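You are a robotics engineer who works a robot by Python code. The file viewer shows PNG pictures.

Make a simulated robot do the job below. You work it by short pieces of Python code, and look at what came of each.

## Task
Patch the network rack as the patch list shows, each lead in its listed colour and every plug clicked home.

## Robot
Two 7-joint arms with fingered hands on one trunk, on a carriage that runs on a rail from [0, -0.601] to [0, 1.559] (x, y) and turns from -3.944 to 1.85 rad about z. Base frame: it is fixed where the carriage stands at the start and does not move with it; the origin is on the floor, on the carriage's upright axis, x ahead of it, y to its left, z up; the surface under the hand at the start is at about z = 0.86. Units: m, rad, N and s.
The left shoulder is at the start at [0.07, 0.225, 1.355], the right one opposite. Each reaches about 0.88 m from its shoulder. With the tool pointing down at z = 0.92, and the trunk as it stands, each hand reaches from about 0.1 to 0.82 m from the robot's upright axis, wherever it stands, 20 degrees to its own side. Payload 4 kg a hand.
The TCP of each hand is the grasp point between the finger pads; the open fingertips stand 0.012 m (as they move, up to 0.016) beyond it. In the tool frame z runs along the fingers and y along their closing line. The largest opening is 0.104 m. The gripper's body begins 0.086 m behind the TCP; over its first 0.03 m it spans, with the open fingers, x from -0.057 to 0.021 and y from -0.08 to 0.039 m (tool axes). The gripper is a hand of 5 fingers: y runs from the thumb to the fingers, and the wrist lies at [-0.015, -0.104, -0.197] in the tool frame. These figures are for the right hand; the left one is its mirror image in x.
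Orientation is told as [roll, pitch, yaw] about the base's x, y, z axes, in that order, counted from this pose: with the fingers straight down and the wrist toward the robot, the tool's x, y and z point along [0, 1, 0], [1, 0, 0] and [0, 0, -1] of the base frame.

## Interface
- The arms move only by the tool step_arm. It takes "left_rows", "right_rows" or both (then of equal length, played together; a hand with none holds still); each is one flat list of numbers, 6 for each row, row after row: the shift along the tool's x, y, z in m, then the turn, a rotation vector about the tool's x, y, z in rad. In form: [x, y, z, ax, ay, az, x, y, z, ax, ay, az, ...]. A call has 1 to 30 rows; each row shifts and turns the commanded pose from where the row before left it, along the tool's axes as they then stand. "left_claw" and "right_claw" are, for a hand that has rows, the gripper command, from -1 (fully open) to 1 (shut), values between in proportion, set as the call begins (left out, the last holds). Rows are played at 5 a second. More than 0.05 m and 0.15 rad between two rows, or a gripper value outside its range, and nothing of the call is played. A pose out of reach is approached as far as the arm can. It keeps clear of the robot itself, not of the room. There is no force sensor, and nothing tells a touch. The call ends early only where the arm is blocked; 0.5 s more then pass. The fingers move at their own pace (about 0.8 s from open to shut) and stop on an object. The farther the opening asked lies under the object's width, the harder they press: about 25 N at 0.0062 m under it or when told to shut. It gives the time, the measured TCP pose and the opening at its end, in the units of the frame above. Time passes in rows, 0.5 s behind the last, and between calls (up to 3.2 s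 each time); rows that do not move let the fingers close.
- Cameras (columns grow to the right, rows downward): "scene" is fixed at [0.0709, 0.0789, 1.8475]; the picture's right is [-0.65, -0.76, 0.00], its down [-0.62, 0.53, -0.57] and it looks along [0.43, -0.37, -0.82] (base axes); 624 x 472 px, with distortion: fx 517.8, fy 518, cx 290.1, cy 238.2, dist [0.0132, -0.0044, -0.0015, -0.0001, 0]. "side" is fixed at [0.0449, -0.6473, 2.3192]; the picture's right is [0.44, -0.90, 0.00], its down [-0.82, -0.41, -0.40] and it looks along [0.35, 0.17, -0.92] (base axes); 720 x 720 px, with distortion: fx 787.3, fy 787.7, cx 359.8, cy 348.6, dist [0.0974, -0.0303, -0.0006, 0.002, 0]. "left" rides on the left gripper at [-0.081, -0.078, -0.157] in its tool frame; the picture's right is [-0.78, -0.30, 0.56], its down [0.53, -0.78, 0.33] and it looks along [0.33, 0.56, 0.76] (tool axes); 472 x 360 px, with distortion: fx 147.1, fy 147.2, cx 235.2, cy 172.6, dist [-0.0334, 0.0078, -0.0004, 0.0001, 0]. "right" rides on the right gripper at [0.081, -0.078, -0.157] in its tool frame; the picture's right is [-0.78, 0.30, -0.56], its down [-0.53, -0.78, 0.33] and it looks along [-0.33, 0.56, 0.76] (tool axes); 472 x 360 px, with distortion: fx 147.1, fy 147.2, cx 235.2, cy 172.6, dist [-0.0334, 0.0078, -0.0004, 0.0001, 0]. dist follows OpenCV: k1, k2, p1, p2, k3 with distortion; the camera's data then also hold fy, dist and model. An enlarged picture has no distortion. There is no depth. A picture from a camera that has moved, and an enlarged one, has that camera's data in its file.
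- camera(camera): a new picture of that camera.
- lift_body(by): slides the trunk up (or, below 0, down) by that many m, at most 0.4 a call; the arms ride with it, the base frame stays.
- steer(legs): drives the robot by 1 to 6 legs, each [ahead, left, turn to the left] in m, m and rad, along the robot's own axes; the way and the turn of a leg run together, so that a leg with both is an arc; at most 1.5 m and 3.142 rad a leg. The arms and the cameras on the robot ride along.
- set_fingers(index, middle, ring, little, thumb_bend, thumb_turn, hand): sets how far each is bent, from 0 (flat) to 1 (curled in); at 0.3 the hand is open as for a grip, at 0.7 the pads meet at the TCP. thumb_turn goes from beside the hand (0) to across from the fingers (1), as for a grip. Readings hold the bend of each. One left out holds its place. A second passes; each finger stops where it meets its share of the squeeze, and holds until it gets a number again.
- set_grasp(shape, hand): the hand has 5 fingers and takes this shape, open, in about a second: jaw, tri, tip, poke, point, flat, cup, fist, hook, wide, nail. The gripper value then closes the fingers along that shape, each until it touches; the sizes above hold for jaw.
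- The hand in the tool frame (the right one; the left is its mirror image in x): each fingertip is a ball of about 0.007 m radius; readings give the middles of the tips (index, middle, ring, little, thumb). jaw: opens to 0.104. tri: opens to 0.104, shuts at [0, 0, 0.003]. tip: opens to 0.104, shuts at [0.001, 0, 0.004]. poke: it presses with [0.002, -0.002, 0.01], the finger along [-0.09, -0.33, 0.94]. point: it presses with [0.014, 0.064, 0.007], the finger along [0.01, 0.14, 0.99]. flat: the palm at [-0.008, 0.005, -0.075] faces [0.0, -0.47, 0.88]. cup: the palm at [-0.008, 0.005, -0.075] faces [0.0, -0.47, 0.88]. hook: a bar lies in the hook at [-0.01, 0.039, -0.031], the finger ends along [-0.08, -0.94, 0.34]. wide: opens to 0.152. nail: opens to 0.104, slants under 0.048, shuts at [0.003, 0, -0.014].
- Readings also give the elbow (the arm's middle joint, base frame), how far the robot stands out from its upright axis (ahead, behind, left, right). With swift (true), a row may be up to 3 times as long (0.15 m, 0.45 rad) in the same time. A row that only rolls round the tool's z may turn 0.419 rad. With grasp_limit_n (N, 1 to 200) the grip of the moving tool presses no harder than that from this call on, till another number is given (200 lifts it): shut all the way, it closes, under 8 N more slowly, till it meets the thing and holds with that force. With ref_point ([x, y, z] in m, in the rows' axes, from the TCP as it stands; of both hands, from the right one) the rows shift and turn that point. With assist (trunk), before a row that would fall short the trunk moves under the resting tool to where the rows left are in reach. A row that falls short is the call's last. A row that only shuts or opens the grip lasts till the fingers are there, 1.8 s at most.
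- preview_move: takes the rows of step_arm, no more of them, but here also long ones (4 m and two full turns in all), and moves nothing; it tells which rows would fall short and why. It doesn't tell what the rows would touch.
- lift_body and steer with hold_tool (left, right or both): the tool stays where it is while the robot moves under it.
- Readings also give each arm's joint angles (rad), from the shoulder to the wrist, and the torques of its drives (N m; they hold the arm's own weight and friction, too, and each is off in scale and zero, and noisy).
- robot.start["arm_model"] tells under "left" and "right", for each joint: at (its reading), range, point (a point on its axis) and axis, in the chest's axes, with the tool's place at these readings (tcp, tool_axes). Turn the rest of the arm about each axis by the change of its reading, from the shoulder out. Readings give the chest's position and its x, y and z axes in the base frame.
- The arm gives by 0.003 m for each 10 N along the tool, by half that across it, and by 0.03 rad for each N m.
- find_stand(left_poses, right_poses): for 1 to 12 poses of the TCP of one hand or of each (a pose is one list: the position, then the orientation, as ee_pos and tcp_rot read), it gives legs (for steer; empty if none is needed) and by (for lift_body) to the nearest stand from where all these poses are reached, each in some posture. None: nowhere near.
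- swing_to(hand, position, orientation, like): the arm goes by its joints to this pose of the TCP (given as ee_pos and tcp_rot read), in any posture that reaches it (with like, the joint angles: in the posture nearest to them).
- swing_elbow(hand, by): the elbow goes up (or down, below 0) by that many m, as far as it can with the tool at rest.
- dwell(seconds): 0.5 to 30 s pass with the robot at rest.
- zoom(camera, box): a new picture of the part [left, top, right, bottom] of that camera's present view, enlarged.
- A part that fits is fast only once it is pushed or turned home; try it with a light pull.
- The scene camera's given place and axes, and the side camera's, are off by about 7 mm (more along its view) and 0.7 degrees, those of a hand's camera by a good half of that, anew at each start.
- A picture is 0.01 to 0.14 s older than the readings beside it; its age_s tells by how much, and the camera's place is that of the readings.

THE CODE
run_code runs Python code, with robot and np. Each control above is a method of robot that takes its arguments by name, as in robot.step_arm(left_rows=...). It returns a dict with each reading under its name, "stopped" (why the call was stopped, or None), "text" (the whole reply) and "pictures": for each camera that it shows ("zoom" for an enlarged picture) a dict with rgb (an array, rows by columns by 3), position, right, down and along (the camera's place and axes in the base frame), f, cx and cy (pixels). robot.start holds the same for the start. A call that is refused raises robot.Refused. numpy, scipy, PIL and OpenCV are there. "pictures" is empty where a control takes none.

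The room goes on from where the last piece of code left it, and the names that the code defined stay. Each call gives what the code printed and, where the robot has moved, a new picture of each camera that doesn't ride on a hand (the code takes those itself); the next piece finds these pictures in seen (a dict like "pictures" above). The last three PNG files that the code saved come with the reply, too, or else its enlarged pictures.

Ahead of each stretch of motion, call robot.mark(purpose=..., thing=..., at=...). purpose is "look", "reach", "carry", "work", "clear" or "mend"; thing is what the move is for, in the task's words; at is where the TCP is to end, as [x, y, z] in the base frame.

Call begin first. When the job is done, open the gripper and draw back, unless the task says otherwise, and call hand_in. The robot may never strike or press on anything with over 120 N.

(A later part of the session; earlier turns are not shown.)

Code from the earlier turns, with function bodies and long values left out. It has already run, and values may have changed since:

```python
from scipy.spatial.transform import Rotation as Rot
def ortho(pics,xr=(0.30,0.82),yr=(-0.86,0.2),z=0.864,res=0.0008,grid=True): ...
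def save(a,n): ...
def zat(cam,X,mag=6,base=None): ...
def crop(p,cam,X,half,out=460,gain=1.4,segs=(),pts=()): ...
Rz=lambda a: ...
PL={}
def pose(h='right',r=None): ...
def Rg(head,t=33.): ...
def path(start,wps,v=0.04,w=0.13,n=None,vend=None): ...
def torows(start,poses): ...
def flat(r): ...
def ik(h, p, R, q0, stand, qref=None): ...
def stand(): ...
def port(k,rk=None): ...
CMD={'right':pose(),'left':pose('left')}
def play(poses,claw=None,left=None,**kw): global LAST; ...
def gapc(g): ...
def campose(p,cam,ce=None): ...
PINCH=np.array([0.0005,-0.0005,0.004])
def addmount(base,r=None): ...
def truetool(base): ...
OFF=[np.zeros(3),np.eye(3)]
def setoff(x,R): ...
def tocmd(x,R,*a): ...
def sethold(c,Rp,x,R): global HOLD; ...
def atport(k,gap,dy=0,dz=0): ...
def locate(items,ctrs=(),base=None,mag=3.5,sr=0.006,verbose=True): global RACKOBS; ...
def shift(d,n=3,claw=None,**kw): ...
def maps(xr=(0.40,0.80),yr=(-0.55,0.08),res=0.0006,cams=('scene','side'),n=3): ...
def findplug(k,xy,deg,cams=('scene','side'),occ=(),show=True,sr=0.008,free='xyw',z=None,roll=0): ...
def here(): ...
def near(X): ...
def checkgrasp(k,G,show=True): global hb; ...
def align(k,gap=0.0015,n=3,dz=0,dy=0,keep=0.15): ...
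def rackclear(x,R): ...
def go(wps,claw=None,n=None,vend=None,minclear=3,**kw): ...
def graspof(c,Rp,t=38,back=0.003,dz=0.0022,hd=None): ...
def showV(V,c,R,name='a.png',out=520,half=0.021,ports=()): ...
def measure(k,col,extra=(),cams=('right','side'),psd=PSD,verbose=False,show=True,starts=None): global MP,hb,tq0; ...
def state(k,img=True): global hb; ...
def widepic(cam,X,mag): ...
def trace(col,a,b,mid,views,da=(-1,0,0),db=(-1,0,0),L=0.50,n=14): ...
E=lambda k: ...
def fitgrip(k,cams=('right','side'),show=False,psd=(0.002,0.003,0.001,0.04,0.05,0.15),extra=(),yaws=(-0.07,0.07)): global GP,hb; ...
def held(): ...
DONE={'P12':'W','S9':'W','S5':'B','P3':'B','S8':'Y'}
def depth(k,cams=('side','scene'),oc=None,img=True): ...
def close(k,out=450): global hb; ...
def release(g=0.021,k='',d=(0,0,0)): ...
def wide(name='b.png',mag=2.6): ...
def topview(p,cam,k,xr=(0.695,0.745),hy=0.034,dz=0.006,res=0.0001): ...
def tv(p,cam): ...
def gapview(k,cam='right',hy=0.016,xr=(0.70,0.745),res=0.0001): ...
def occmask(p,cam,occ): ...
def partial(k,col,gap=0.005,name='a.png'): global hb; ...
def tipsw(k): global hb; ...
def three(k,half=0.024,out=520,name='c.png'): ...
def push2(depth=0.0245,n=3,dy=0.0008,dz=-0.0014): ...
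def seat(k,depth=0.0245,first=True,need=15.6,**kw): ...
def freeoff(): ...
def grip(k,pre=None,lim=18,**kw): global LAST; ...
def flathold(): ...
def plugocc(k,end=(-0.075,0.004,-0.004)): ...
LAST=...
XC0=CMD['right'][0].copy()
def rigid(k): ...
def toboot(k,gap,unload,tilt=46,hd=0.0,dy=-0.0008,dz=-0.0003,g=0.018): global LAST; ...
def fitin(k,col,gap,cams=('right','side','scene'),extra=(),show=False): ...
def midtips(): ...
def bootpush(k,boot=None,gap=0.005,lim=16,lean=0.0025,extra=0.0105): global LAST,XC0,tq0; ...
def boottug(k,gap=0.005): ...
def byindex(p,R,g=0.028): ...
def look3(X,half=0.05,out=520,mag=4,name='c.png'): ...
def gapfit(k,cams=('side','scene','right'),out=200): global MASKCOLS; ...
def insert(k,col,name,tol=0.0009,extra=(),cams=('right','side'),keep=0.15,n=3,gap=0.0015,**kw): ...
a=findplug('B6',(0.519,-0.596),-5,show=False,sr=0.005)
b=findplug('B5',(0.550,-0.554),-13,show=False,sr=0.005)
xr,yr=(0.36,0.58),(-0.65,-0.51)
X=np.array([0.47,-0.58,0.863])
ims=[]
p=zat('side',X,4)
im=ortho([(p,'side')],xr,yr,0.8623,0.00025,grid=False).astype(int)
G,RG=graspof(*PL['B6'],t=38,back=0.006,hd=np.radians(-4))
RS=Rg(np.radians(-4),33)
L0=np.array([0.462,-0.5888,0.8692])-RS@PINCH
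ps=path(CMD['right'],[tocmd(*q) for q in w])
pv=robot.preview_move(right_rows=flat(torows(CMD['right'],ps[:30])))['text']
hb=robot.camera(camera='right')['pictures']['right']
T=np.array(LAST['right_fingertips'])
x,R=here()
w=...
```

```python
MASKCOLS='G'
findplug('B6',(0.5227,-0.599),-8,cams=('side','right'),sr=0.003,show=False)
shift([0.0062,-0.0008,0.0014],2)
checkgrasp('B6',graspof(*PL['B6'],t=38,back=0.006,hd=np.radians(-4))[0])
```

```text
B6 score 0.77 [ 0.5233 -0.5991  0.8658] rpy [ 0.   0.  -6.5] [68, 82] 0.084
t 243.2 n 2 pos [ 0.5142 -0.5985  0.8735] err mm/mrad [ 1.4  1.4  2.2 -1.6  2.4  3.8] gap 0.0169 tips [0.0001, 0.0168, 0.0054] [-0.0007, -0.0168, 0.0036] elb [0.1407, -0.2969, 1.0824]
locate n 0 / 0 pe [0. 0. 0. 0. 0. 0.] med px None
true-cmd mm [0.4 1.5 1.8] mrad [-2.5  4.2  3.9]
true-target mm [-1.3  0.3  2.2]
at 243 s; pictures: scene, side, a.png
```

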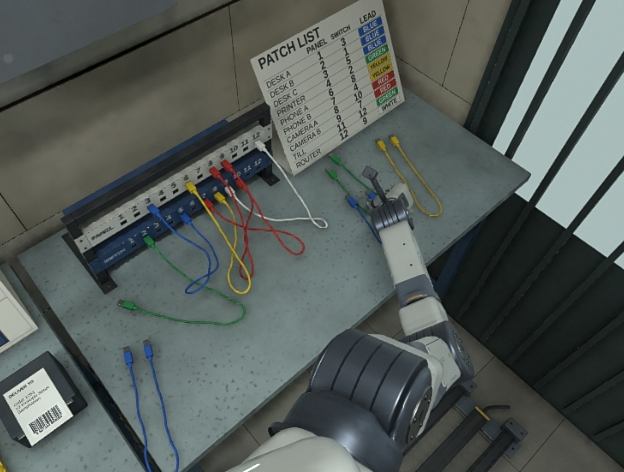

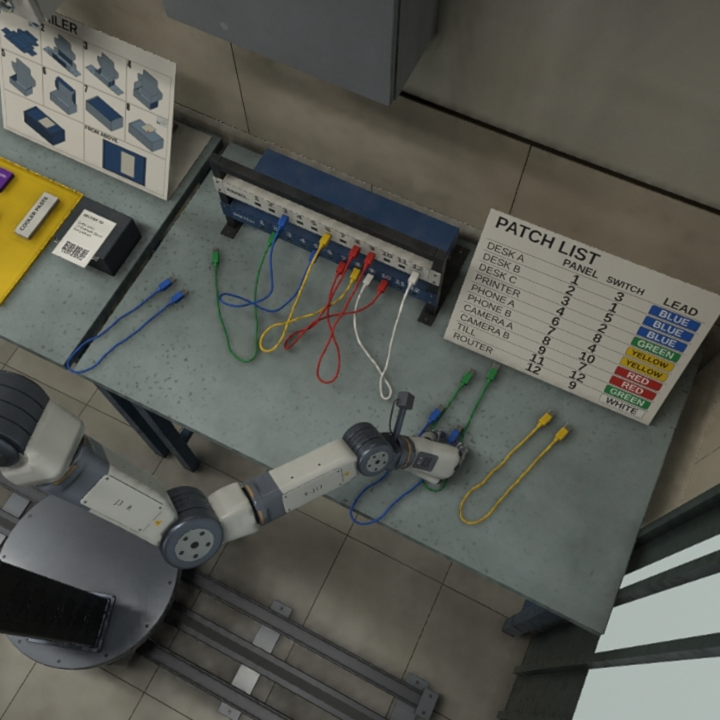

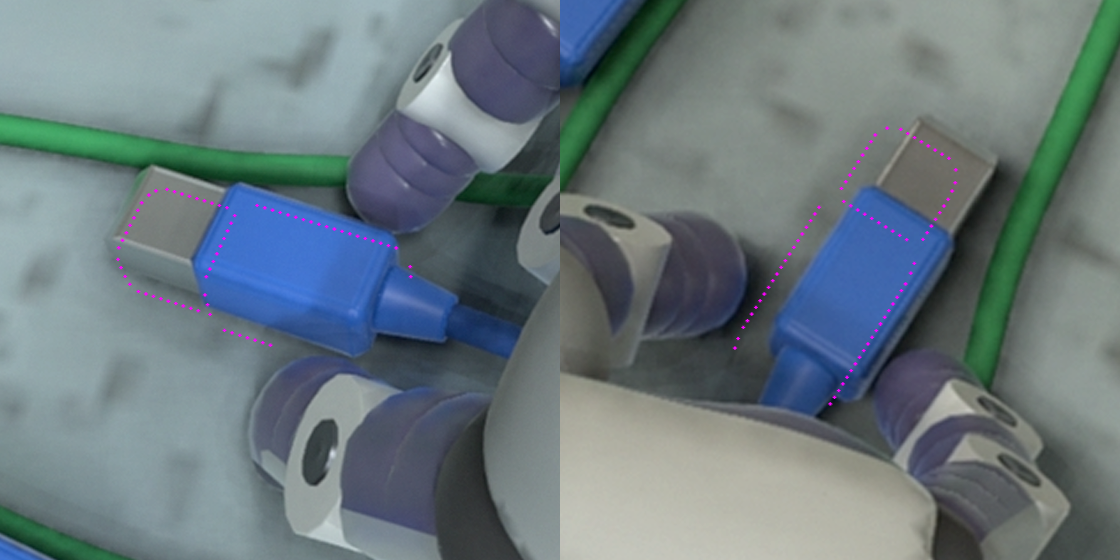

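```python
findplug('B6',(0.5262,-0.6012),-8,cams=('side','right'),sr=0.003,show=False)
G,RG=graspof(*PL['B6'],t=33,back=0.006,hd=np.radians(-6)); x,R=here()
OFF[0]=np.array([0.0004,0.0015,0.001])
go([(x+[0,0,0.0008],Rg(np.radians(-5),34.5),0.004),(G+[0.0005,0,0.0002],RG,0.004)],n=3)
checkgrasp('B6',G)
```

```text
B6 score 0.74 [ 0.5255 -0.6016  0.8658] rpy [ 0.   0.  -8.3] [66, 79] 0.101
t 244.3 n 3 pos [ 0.5177 -0.6012  0.8723] err mm/mrad [ 0.6  1.2  2.  -0.1 -1.1  5.4] gap 0.0199 tips [0.0002, 0.0175, 0.0043] [0.0, -0.0175, 0.0036] elb [0.1573, -0.3004, 1.0873]
locate n 0 / 0 pe [0. 0. 0. 0. 0. 0.] med px None
true-cmd mm [2.2 2.  0.9] mrad [ 0.  -2.3  4.6]
true-target mm [2.3 0.5 0.1]
at 244 s; pictures: scene, side, a.png
```

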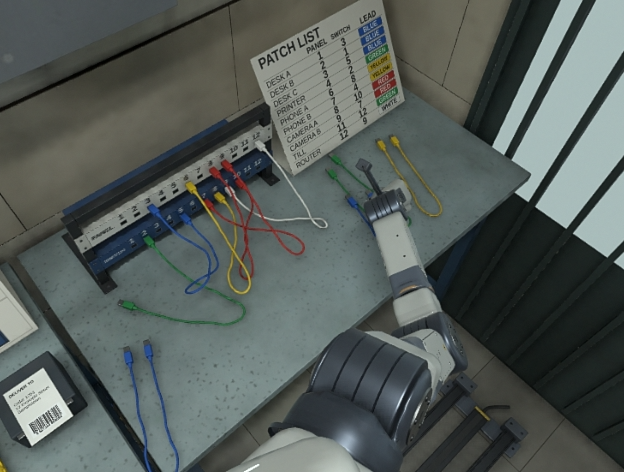

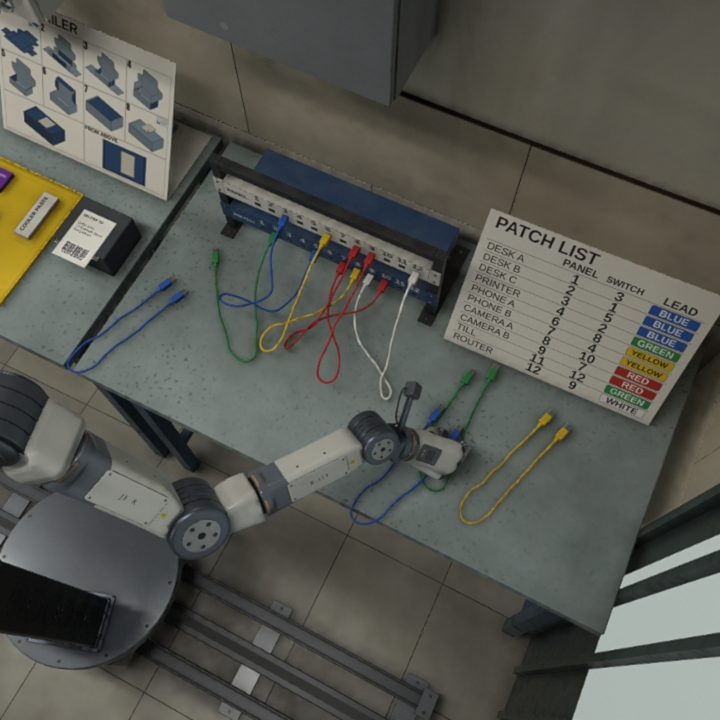

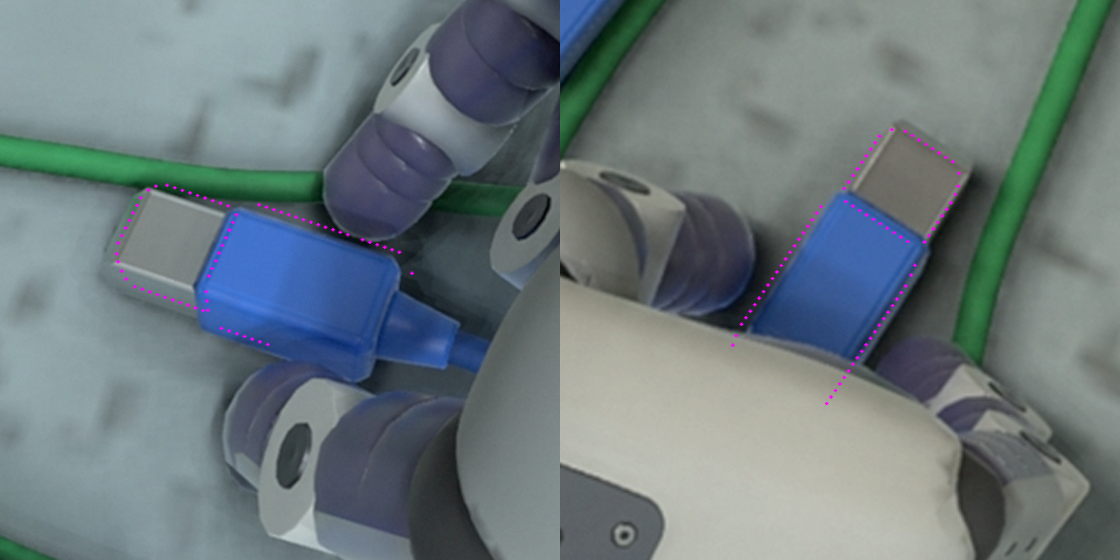

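```python
c,Rp=PL['B6']; PL['B6']=(c+[0.001,-0.0005,0],Rp)
grip('B6',lim=18,show=True)
MASKCOLS=''
Xc=np.array([0.62,-0.13,0.94])
vs=[(zat('side',Xc,3.5),'side'),(zat('scene',Xc,3.0),'scene')]
a=port('S5')+[-0.037,0,-0.001]; b=port('P3')+[-0.037,0,-0.001]
mid=[(0.63,-0.18,0.915),(0.585,-0.14,0.92),(0.575,-0.09,0.93),(0.555,-0.075,0.94),(0.54,-0.10,0.945),(0.58,-0.14,0.955),(0.64,-0.14,0.985)]
Q=trace('B',a,b,mid,vs,n=18); print(np.round(Q[8:84:4],3))
ims=[]
for q,cam in vs:
    Rc,t=campose(q,cam); ims.append(crop(q,cam,Xc,0.13*q['f']/((Xc-t)@Rc[:,2]),560,segs=[(Q[i],Q[i+1],(255,0,255)) for i in range(0,89,2)]))
save(np.hstack(ims),'c.png')
```

```text
t 245.7 n 1 pos [ 0.5193 -0.6004  0.8722] err mm/mrad [ 2.2  2.   1.9  0.7 -3.2  5.4] gap 0.0057 tips [0.0007, 0.0103, 0.0034] [0.0003, -0.0133, 0.0037] elb [0.1573, -0.3004, 1.0873]
locate n 0 / 0 pe [0. 0. 0. 0. 0. 0.] med px None
grip score 2.38 plug [ 0.5277 -0.6005  0.8639] rpy [ 1.3  1.5 -8.5] in tool [ 0.0028 -0.0008  0.0114] yaw vs hand -2.6
[[ 0.651 -0.203  0.918]
 [ 0.627 -0.2    0.916]
 [ 0.603 -0.193  0.915]
 [ 0.586 -0.18   0.918]
 [ 0.578 -0.162  0.925]
 [ 0.578 -0.141  0.931]
 [ 0.577 -0.12   0.935]
 [ 0.572 -0.101  0.942]
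 [ 0.561 -0.091  0.955]
 [ 0.547 -0.092  0.969]
 [ 0.536 -0.107  0.977]
 [ 0.538 -0.127  0.979]
 [ 0.55  -0.142  0.972]
 [ 0.566 -0.154  0.964]
 [ 0.584 -0.167  0.961]
 [ 0.603 -0.172  0.964]
 [ 0.621 -0.166  0.973]
 [ 0.637 -0.156  0.984]
 [ 0.655 -0.146  0.995]]
at 246 s; pictures: scene, side, g.png, c.png
```

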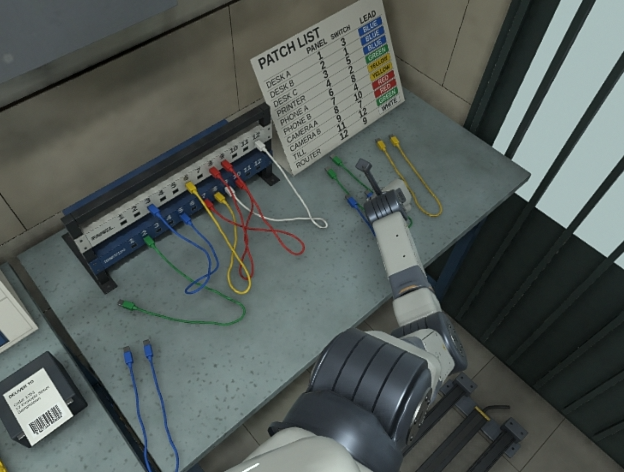

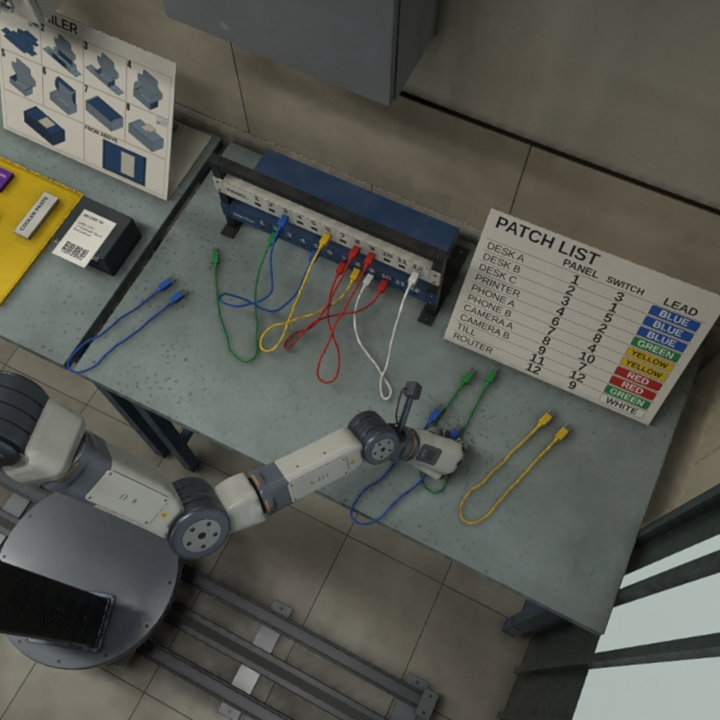

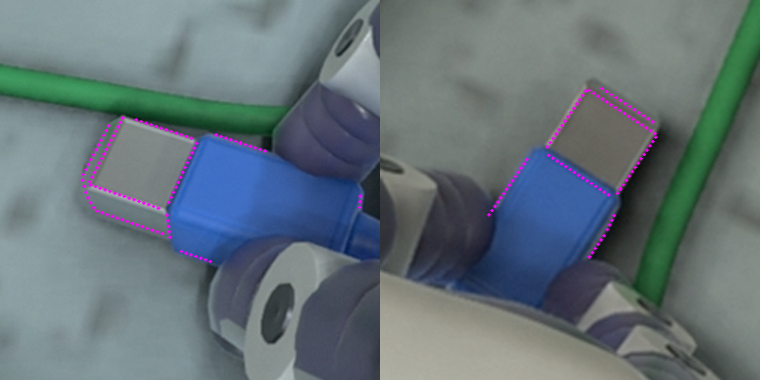

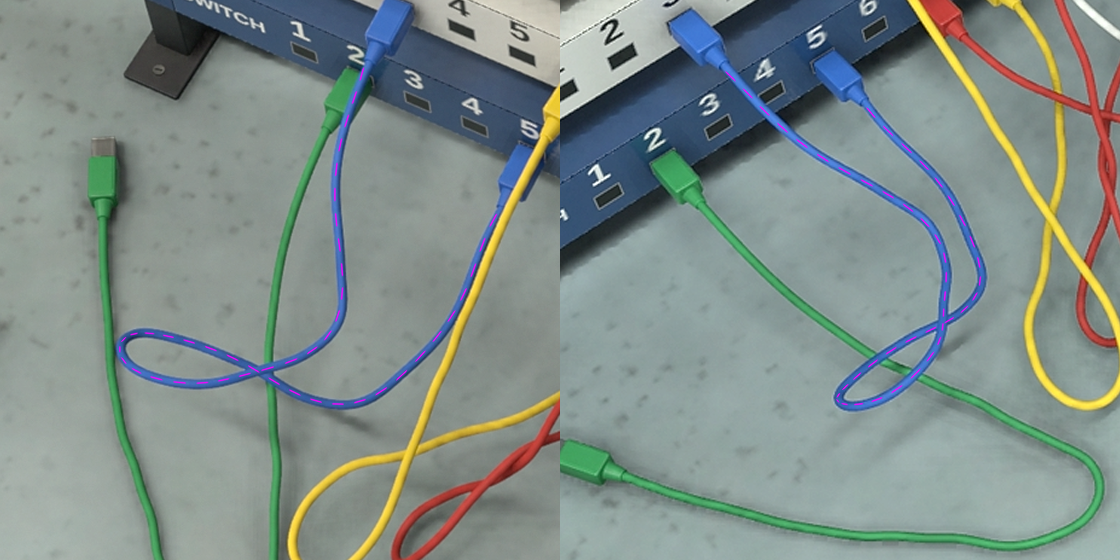

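```python
c,Rp=GP['c'].copy(),GP['Rp']; sethold(c+[0,0,0.001],Rz(np.radians(-6.5))@Rot.from_euler('y',-0.02).as_matrix(),GP['x'],GP['R']); print(HOLD[0]); freeoff()
tg=atport('S3',0.008); x,R=here(); print(tg[0])
robot.mark(purpose='carry',thing='blue lead, plug to switch port 3',at=tg[0].tolist())
w=[(x+[-0.002,0.002,0.018],R,0.015),(np.array([0.50,-0.565,0.935]),Rg(0,33)),(np.array([0.46,-0.46,0.955]),Rg(0.2,33)),(np.array([0.445,-0.30,0.955]),Rg(0.4,33)),(np.array([0.455,-0.12,0.945]),Rg(0.42,33)),(np.array([0.515,-0.035,0.935]),Rg(0.25,33)),(np.array([0.62,-0.045,0.947]),tg[1]),(np.array([0.668,-0.095,0.954]),tg[1],0.025),(np.array([0.681,-0.131,0.946]),tg[1],0.018),tg+(0.012,)]
go(w)
MASKCOLS='G'
measure('S3','B',extra=plugocc('P3',(-0.07,-0.03,0))); wide()
```

```text
[ 0.0034 -0.0008  0.0106]
[ 0.6967 -0.1381  0.9357]
t 251.7 n 28 pos [ 0.6958 -0.1376  0.9365] err mm/mrad [-0.1  2.   0.8 -2.4  1.   4.4] gap 0.005 tips [0.0003, 0.0098, 0.0051] [0.0, -0.0137, 0.0033] elb [0.2772, -0.1394, 1.0517]
locate n 55 / 55 pe [-1.3 -0.4 -1.1 -1.6 -0.1 -0.7] med px 0.32
true-cmd mm [-0.3  2.4 -0.2] mrad [-2.6  1.7  2.7]
  score 2.738 nose [-9.84  3.1   0.47] rpy [-1.7 -1.7  2.8] slip [-0.7  1.  -0.1] [-1.4 -2.   2.8]
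  score 2.737 nose [-9.84  3.1   0.46] rpy [-1.6 -1.7  2.8] slip [-0.7  1.  -0.1] [-1.4 -2.   2.8]
  score 2.737 nose [-9.84  3.1   0.46] rpy [-1.6 -1.7  2.8] slip [-0.7  1.  -0.1] [-1.4 -2.   2.8]
  score 2.737 nose [-9.84  3.1   0.46] rpy [-1.7 -1.7  2.8] slip [-0.7  1.  -0.1] [-1.4 -2.   2.8]
at 252 s; pictures: scene, side, a.png, b.png
```

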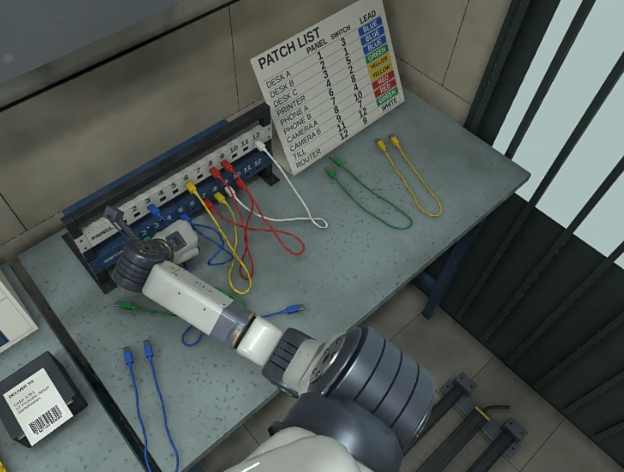

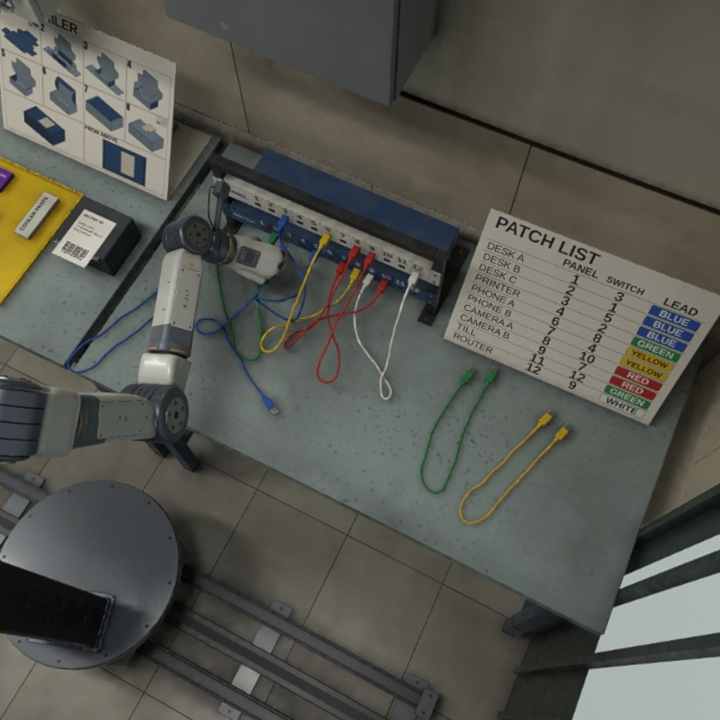

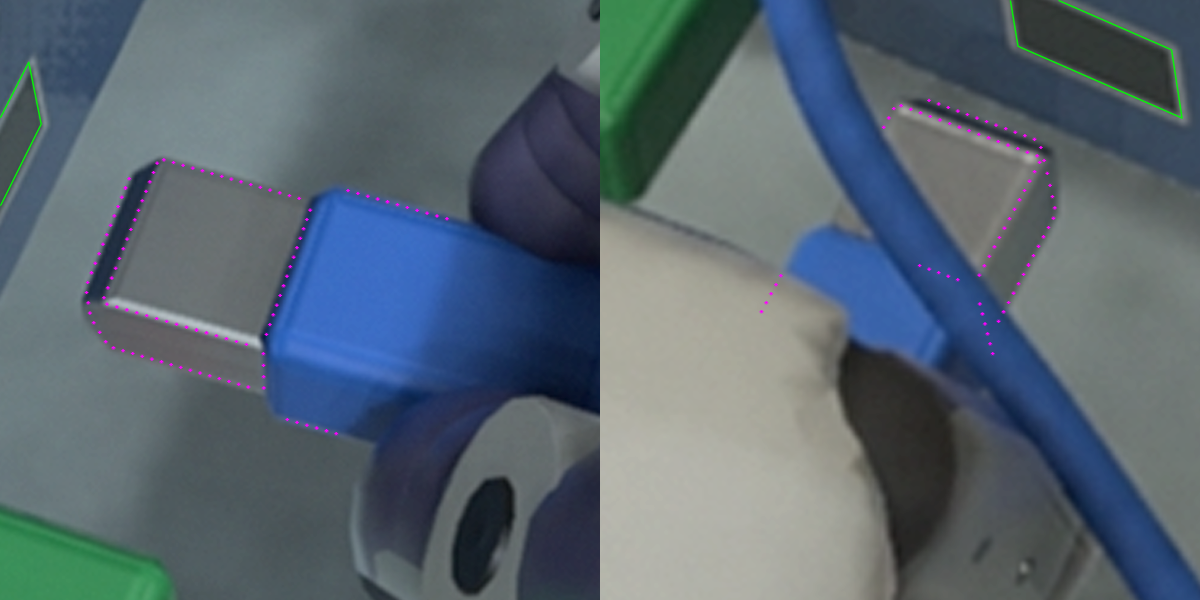

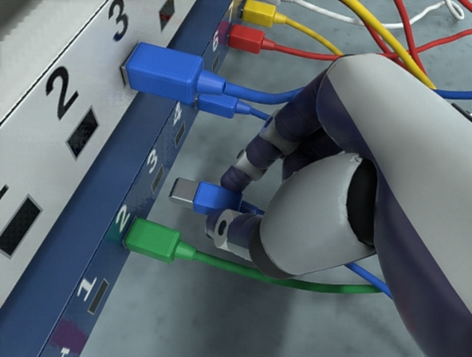

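```python
def enter(k,col,name,tol=0.0014,extra=(),cams=('right','side'),keep=0.15,n=3,gap=0.0015,depth=0.0125,again=True):
    tg=align(k,gap=gap,keep=keep)
    robot.mark(purpose='work',thing='plug %s lead into %s port %s'%(name,'panel' if k[0]=='P' else 'switch',k[1:]),at=(tg[0]+[0.009,0,0]).tolist())
    go([tg+(0.005,)],n=n,minclear=0)
    e=measure(k,col,extra=extra,cams=cams,starts=[(0,0,0,0,0,0),(0,0,0,0,-0.05,0.03)],show=False)
    showV(MP['V'],MP['c'],MP['Rp'],ports=[k],out=420)
    if np.abs(e[1:]).max()>tol or MP['sc']<1.5 or e[0]>0.001: raise RuntimeError('off')
    slidein(k,depth)
def slidein(k,depth=0.0125):
    global XC0
    sethold(MP['c'],MP['Rp'],MP['x'],MP['R'])
    e=MP['e']; x,R=CMD['right']; d=np.array([0,-e[1],-e[2]])*0.7; XC0=x+d+[-e[0],0,0]
    ps=[(XC0+[e[0]+(depth-e[0])*s,0.001*s*s,-0.0008*s*s],R) for s in (0.12,0.38,0.7,1.0)]
    play(ps); d,_=state(k,False); print('entered',np.round(d,1)); tipsw(k); three(k,half=0.028,out=420); return d
enter('S3','B','blue',extra=plugocc('P3',(-0.07,-0.035,0)))
```

```text
t 252.8 n 3 pos [ 0.7052 -0.1373  0.9354] err mm/mrad [ 0.9  4.2 -0.7  0.8 -3.  -0.5] gap 0.005 tips [0.0003, 0.0098, 0.0051] [0.0, -0.0137, 0.0033] elb [0.2875, -0.1292, 1.058]
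locate n 46 / 46 pe [-0.4  0.4 -0.1 -0.8  0.7 -0.7] med px 0.47
true-cmd mm [-0.2  2.6 -0.1] mrad [ 1.8 -1.8  0.8]
  score 2.454 nose [-1.49  0.33  0.2 ] rpy [-0.2  0.2  0.4] slip [-0.1  0.   0.2] [-0.2  0.7  0.1]
  score 2.453 nose [-1.49  0.33  0.2 ] rpy [-0.3  0.2  0.4] slip [-0.1  0.   0.2] [-0.3  0.7  0.1]
t 254.2 n 4 pos [ 0.7137 -0.1395  0.9354] err mm/mrad [-4.6  1.2  0.3  0.9  1.  -4.4] gap 0.0042 tips [0.0019, 0.0117, 0.0051] [-0.0025, -0.011, 0.0026] elb [0.3009, -0.1253, 1.0612]
entered [ 8.8 -1.3 -0.4]
index-port [-20.  -14.9   3.4] thumb-port [-24.3   8.    3.9] mid [-22.2  -3.4   3.6] F [8.2 3.  0.7]
at 254 s; pictures: scene, side, a.png, c.png
```

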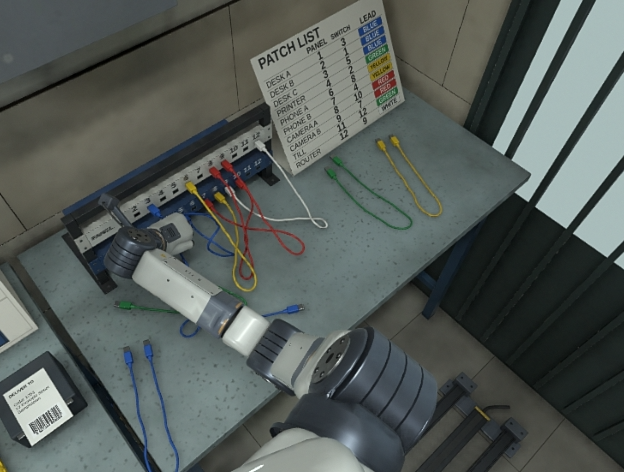

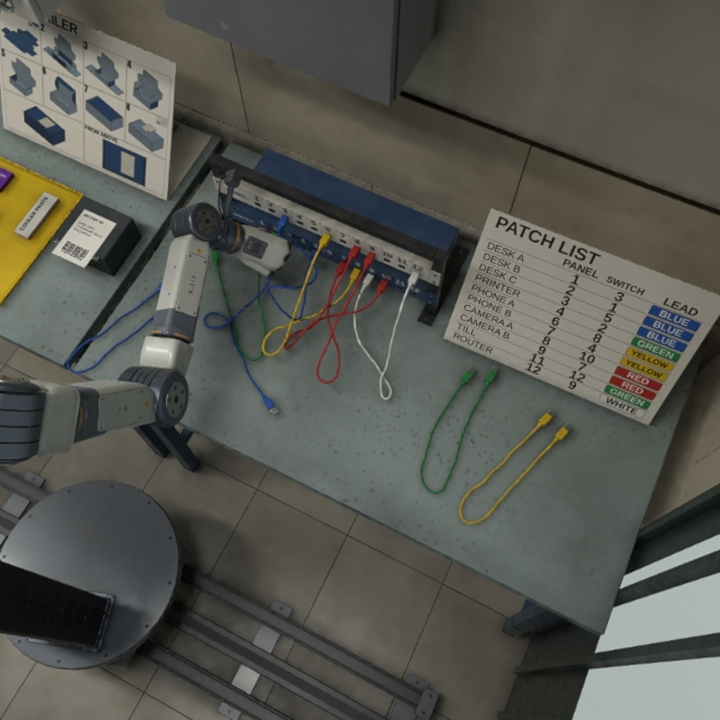

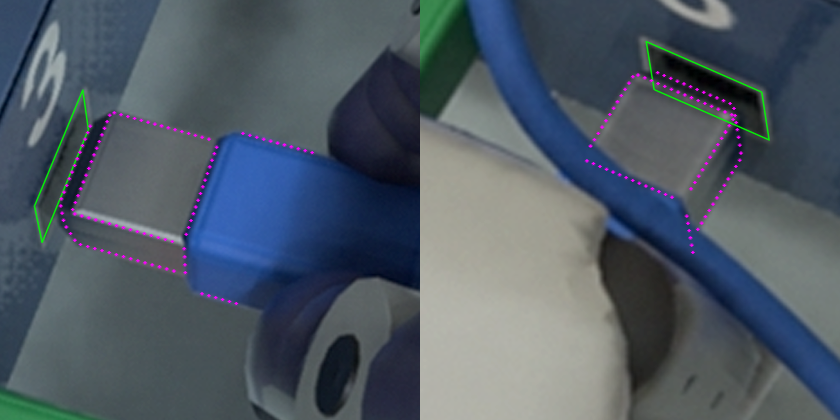

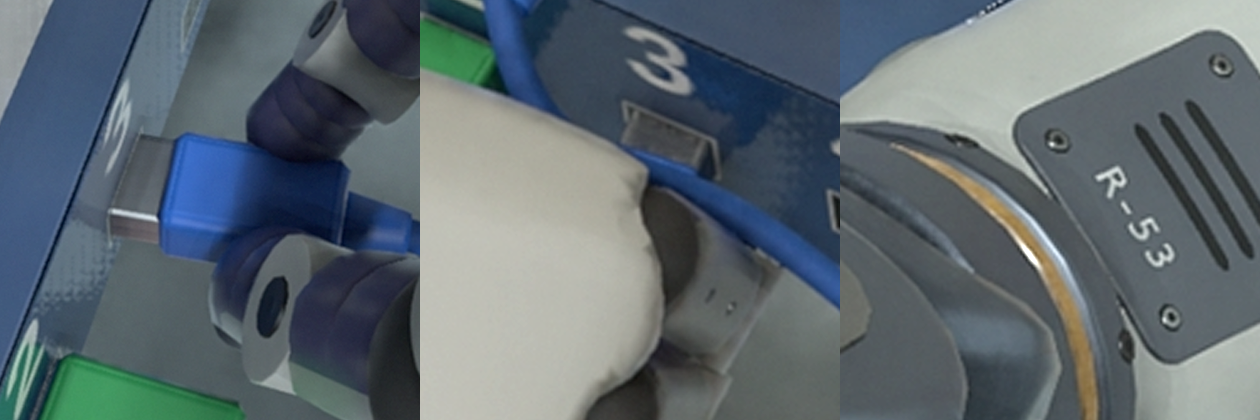

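```python
robot.mark(purpose='work',thing='press blue plug home in switch port 3',at=(port('S3')+[-0.039,0,0.002]).tolist())
toboot('S3',0.0055,XC0+[0.008,0.0,-0.0003],tilt=48,dy=-0.002,dz=-0.0015)
sc,c,Rq=fitin('S3','B',0.0055,show=True,extra=plugocc('P3',(-0.07,-0.02,0)))
```

```text
t 255.4 n 3 pos [ 0.714  -0.1397  0.9349] err mm/mrad [ 0.2  2.  -0.7  1.7 -4.   0.4] gap 0.0215 tips [-0.0003, 0.0166, 0.0044] [-0.0005, -0.0171, 0.0035] elb [0.3001, -0.1259, 1.0597]
t 256.7 n 4 pos [ 0.6947 -0.1394  0.93  ] err mm/mrad [-2.2  1.9  0.9  0.   5.8  0.8] gap 0.0151 tips [0.0, 0.0167, 0.004] [0.0004, -0.0171, 0.0038] elb [0.2388, -0.1454, 1.0363]
index-port [-39.5 -19.1  -2.6] thumb-port [-39.2  14.7  -2.2] mid [-39.4  -2.2  -2.4] F [-1.1 -0.1  0.7]
score 2.92 gap 5.2 rpy [-2.3 -1.1  4. ] boot-port [-36.7  -2.5  -0. ]
at 257 s; pictures: scene, side, c.png, a.png
```

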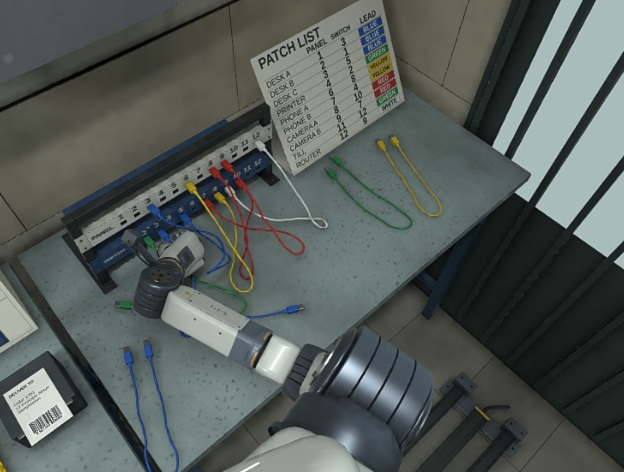

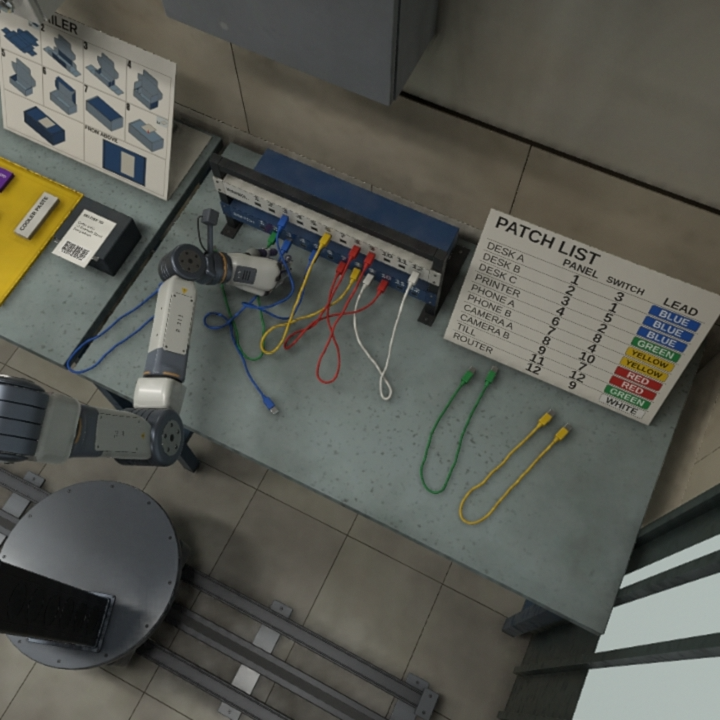

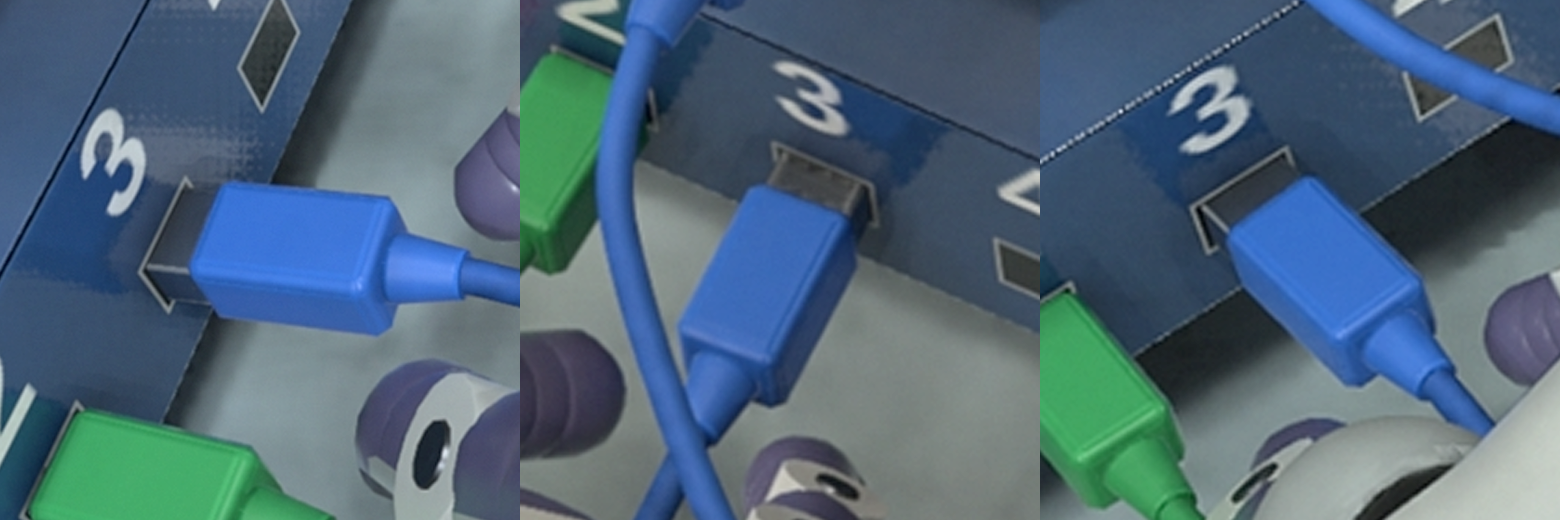

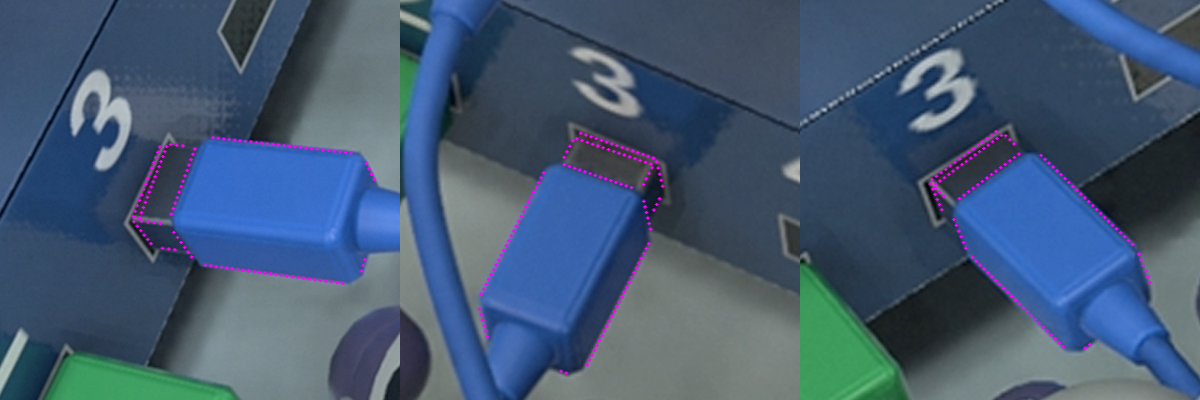

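```python
m=bootpush('S3',c-Rq[:,0]*0.0195,gap=0.0052)
assert m[0]>-0.0318
x,R=CMD['right']; shift(XC0+[0.0015,0,0]-x,2); tipsw('S3'); three('S3',half=0.028,out=420,name='s.png'); DONE['S3']='B'
```

```text
adjust [2.7 0.  2.4]
t 257.4 n 1 pos [ 0.6982 -0.1401  0.932 ] err mm/mrad [-1.4  1.2  0.6  1.   6.8  0.8] gap 0.0149 tips [0.0, 0.0167, 0.004] [0.0004, -0.0171, 0.0038] elb [0.244, -0.1437, 1.0399]
t 258.8 n 1 pos [ 0.6996 -0.1397  0.9315] err mm/mrad [ 0.   1.6  0.1 -1.   4.8 -1.2] gap 0.0 tips [0.001, 0.0064, 0.0037] [-0.0041, -0.0055, 0.0028] elb [0.244, -0.1437, 1.0399]
index-port [-35.6  -9.5   1. ] thumb-port [-39.6   2.4  -2.2] mid [-37.6  -3.5  -0.6] F [0. 0. 0.]
t 260.4 n 4 pos [ 0.707  -0.1373  0.9303] err mm/mrad [-8.3 -2.7  0.1 -2.9  7.8 -8.2] gap 0.0 tips [0.001, 0.0064, 0.0037] [-0.0058, -0.0058, 0.002] elb [0.2526, -0.1386, 1.0388]
index-port [-28.2  -5.6   0.5] thumb-port [-33.9   6.7  -3.4] mid [-31.    0.5  -1.5] F [21.1  3.1 -3.4]
t 261.7 n 2 pos [ 0.7035 -0.1357  0.9325] err mm/mrad [ 2.4  1.4  0.5 -1.   1.8 -1.2] gap 0.0 tips [0.0009, 0.0068, 0.0047] [-0.0036, -0.007, 0.0027] elb [0.2471, -0.143, 1.0396]
index-port [-30.4  -5.9   1.4] thumb-port [-34.8   7.9  -0.6] mid [-32.6   1.    0.4] F [-6.4  0.1  0.4]
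at 262 s; pictures: scene, side, c.png, s.png
```

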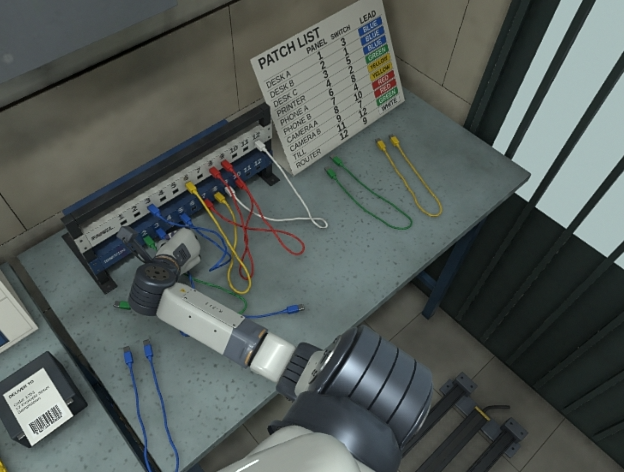

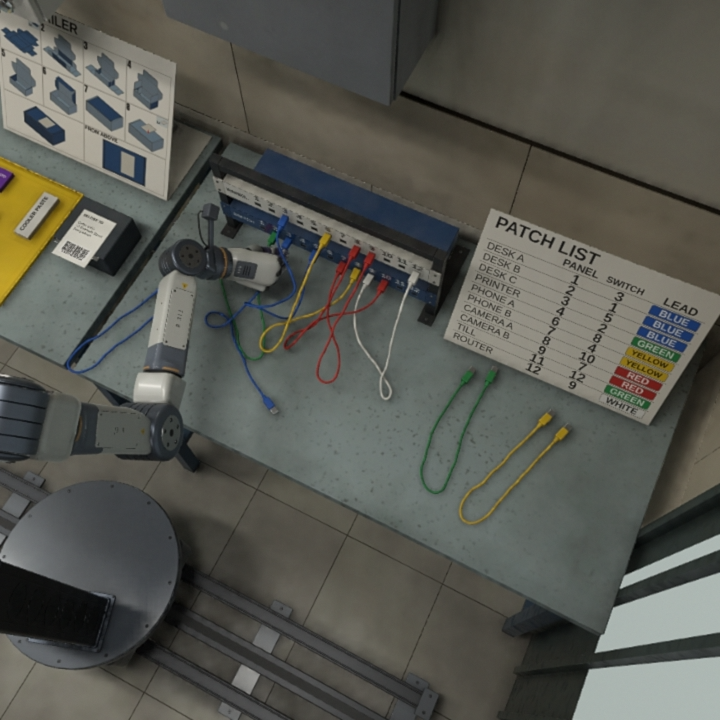

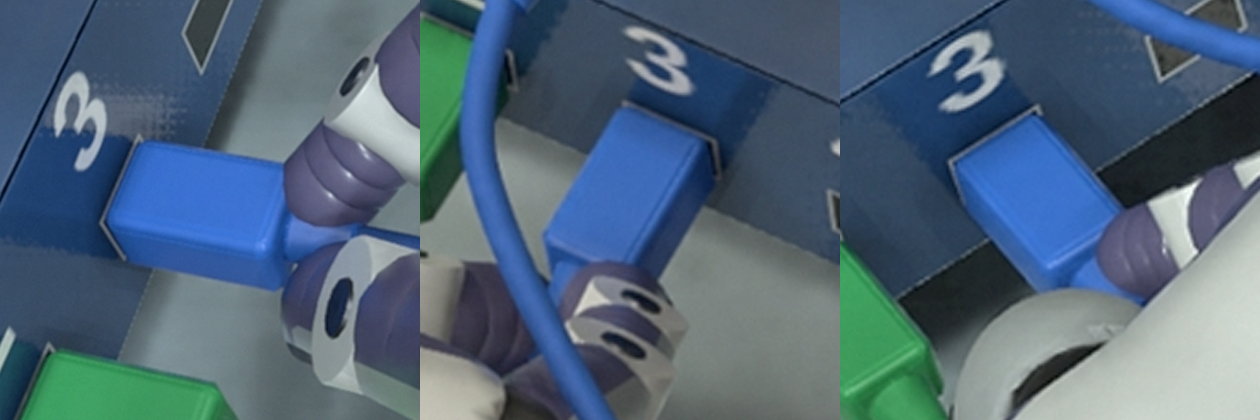

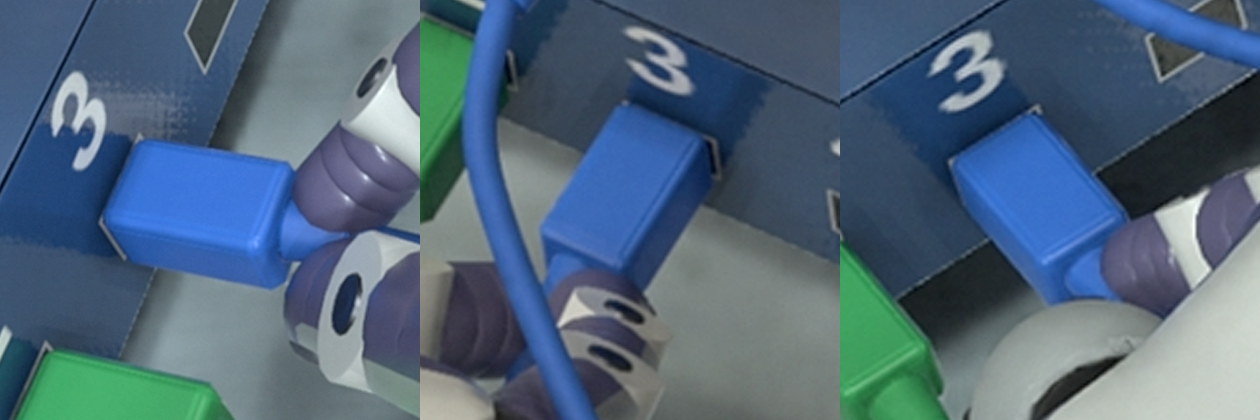

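```python
MASKCOLS=''
maps((0.33,0.74),(-0.36,0.08),res=0.0006,cams=('side',))
findplug('B5',(0.415,-0.262),-112,sr=0.012)
q0=np.array(LAST['right_joint angles'])
for st in [stand(),(0.2,0.3,1.356),(0.2,0.7,1.356),(0.102,0.8,1.356),(0.3,0.5,1.356),(0.3,0.9,1.356)]:
    for hd in(-85,-95,-105,-115):
        q=q0
        for h in np.linspace(0,hd,6):
            G_,R_=graspof(*PL['B5'],t=36,back=0.005,hd=np.radians(h)); q,e,m,el=ik('right',G_,R_,q,st)
        print(np.round(st,2),hd,'err %.4f marg %.2f'%(e,m),np.round(q,2),'elbow',np.round(el,2))
```

```text
B5 score 0.84 [ 0.4264 -0.2547  0.8658] rpy [   0.     0.  -116.3] [86, 79] 0.126
[0.1  0.3  1.35] -85 err 0.0167 marg 0.00 [ 0.6  -0.4   1.23  1.5  -1.58 -1.54  2.67] elbow [0.28 0.07 1.09]
[0.1  0.3  1.35] -95 err 0.0000 marg 0.02 [ 0.81 -0.38  1.51  1.41 -1.75 -1.5   2.8 ] elbow [0.33 0.08 1.13]
[0.1  0.3  1.35] -105 err 0.0000 marg 0.06 [ 0.93 -0.29  1.66  1.32 -1.82 -1.53  2.94] elbow [0.36 0.06 1.15]
[0.1  0.3  1.35] -115 err 0.0158 marg 0.00 [ 0.95 -0.21  1.68  1.23 -1.78 -1.64  3.  ] elbow [0.38 0.04 1.16]
[0.2  0.3  1.36] -85 err 0.0000 marg 0.17 [ 0.66 -0.23  1.39  1.43 -1.59 -1.4   2.54] elbow [0.32 0.12 1.09]
[0.2  0.3  1.36] -95 err 0.0000 marg 0.24 [ 0.77 -0.16  1.51  1.32 -1.69 -1.46  2.68] elbow [0.35 0.11 1.11]
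[0.2  0.3  1.36] -105 err 0.0000 marg 0.18 [ 0.87 -0.07  1.64  1.21 -1.78 -1.51  2.83] elbow [0.38 0.09 1.14]
[0.2  0.3  1.36] -115 err 0.0000 marg 0.02 [ 0.94  0.03  1.75  1.09 -1.84 -1.57  2.98] elbow [0.4  0.06 1.15]
[0.2  0.7  1.36] -85 err 0.0000 marg 0.48 [ 0.7   0.08  1.92  1.55 -1.57 -1.18  2.35] elbow [0.39 0.17 1.09]
[0.2  0.7  1.36] -95 err 0.0000 marg 0.51 [ 0.7   0.16  1.91  1.45 -1.61 -1.33  2.5 ] elbow [0.41 0.15 1.1 ]
[0.2  0.7  1.36] -105 err 0.0000 marg 0.37 [ 0.71  0.26  1.94  1.34 -1.65 -1.44  2.63] elbow [0.42 0.13 1.11]
[0.2  0.7  1.36] -115 err 0.0000 marg 0.23 [ 0.73  0.36  1.99  1.22 -1.69 -1.54  2.77] elbow [0.44 0.1  1.12]
[0.1  0.8  1.36] -85 err 0.0000 marg 0.37 [ 0.81 -0.03  2.02  1.69 -1.64 -1.16  2.44] elbow [0.38 0.16 1.12]
[0.1  0.8  1.36] -95 err 0.0000 marg 0.44 [ 0.8   0.04  1.99  1.6  -1.66 -1.31  2.56] elbow [0.4  0.14 1.11]
[0.1  0.8  1.36] -105 err 0.0000 marg 0.33 [ 0.8   0.13  2.01  1.51 -1.68 -1.43  2.68] elbow [0.42 0.12 1.12]
[0.1  0.8  1.36] -115 err 0.0000 marg 0.21 [ 0.82  0.24  2.05  1.43 -1.7  -1.52  2.8 ] elbow [0.44 0.1  1.13]
[0.3  0.5  1.36] -85 err 0.0000 marg 0.55 [ 0.64  0.15  1.72  1.33 -1.54 -1.23  2.37] elbow [0.38 0.17 1.09]
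[0.3  0.5  1.36] -95 err 0.0000 marg 0.47 [ 0.67  0.24  1.73  1.2  -1.6  -1.36  2.53] elbow [0.39 0.14 1.1 ]
[0.3  0.5  1.36] -105 err 0.0000 marg 0.31 [ 0.7   0.34  1.77  1.05 -1.65 -1.47  2.69] elbow [0.41 0.11 1.11]
[0.3  0.5  1.36] -115 err 0.0000 marg 0.14 [ 0.73  0.46  1.83  0.89 -1.7  -1.57  2.86] elbow [0.42 0.08 1.13]
[0.3  0.9  1.36] -85 err 0.0000 marg 0.54 [ 0.22  0.39  2.02  1.27 -1.22 -1.33  2.3 ] elbow [0.37 0.17 1.05]
[0.3  0.9  1.36] -95 err 0.0000 marg 0.51 [ 0.22  0.49  2.05  1.13 -1.29 -1.44  2.46] elbow [0.39 0.15 1.07]
[0.3  0.9  1.36] -105 err 0.0000 marg 0.38 [ 0.2   0.59  2.1   0.97 -1.33 -1.54  2.62] elbow [0.41 0.12 1.09]
[0.3  0.9  1.36] -115 err 0.0000 marg 0.18 [ 0.1   0.69  2.1   0.77 -1.24 -1.68  2.82] elbow [0.41 0.08 1.1 ]
at 262 s; pictures: m_side.png, p.png
```

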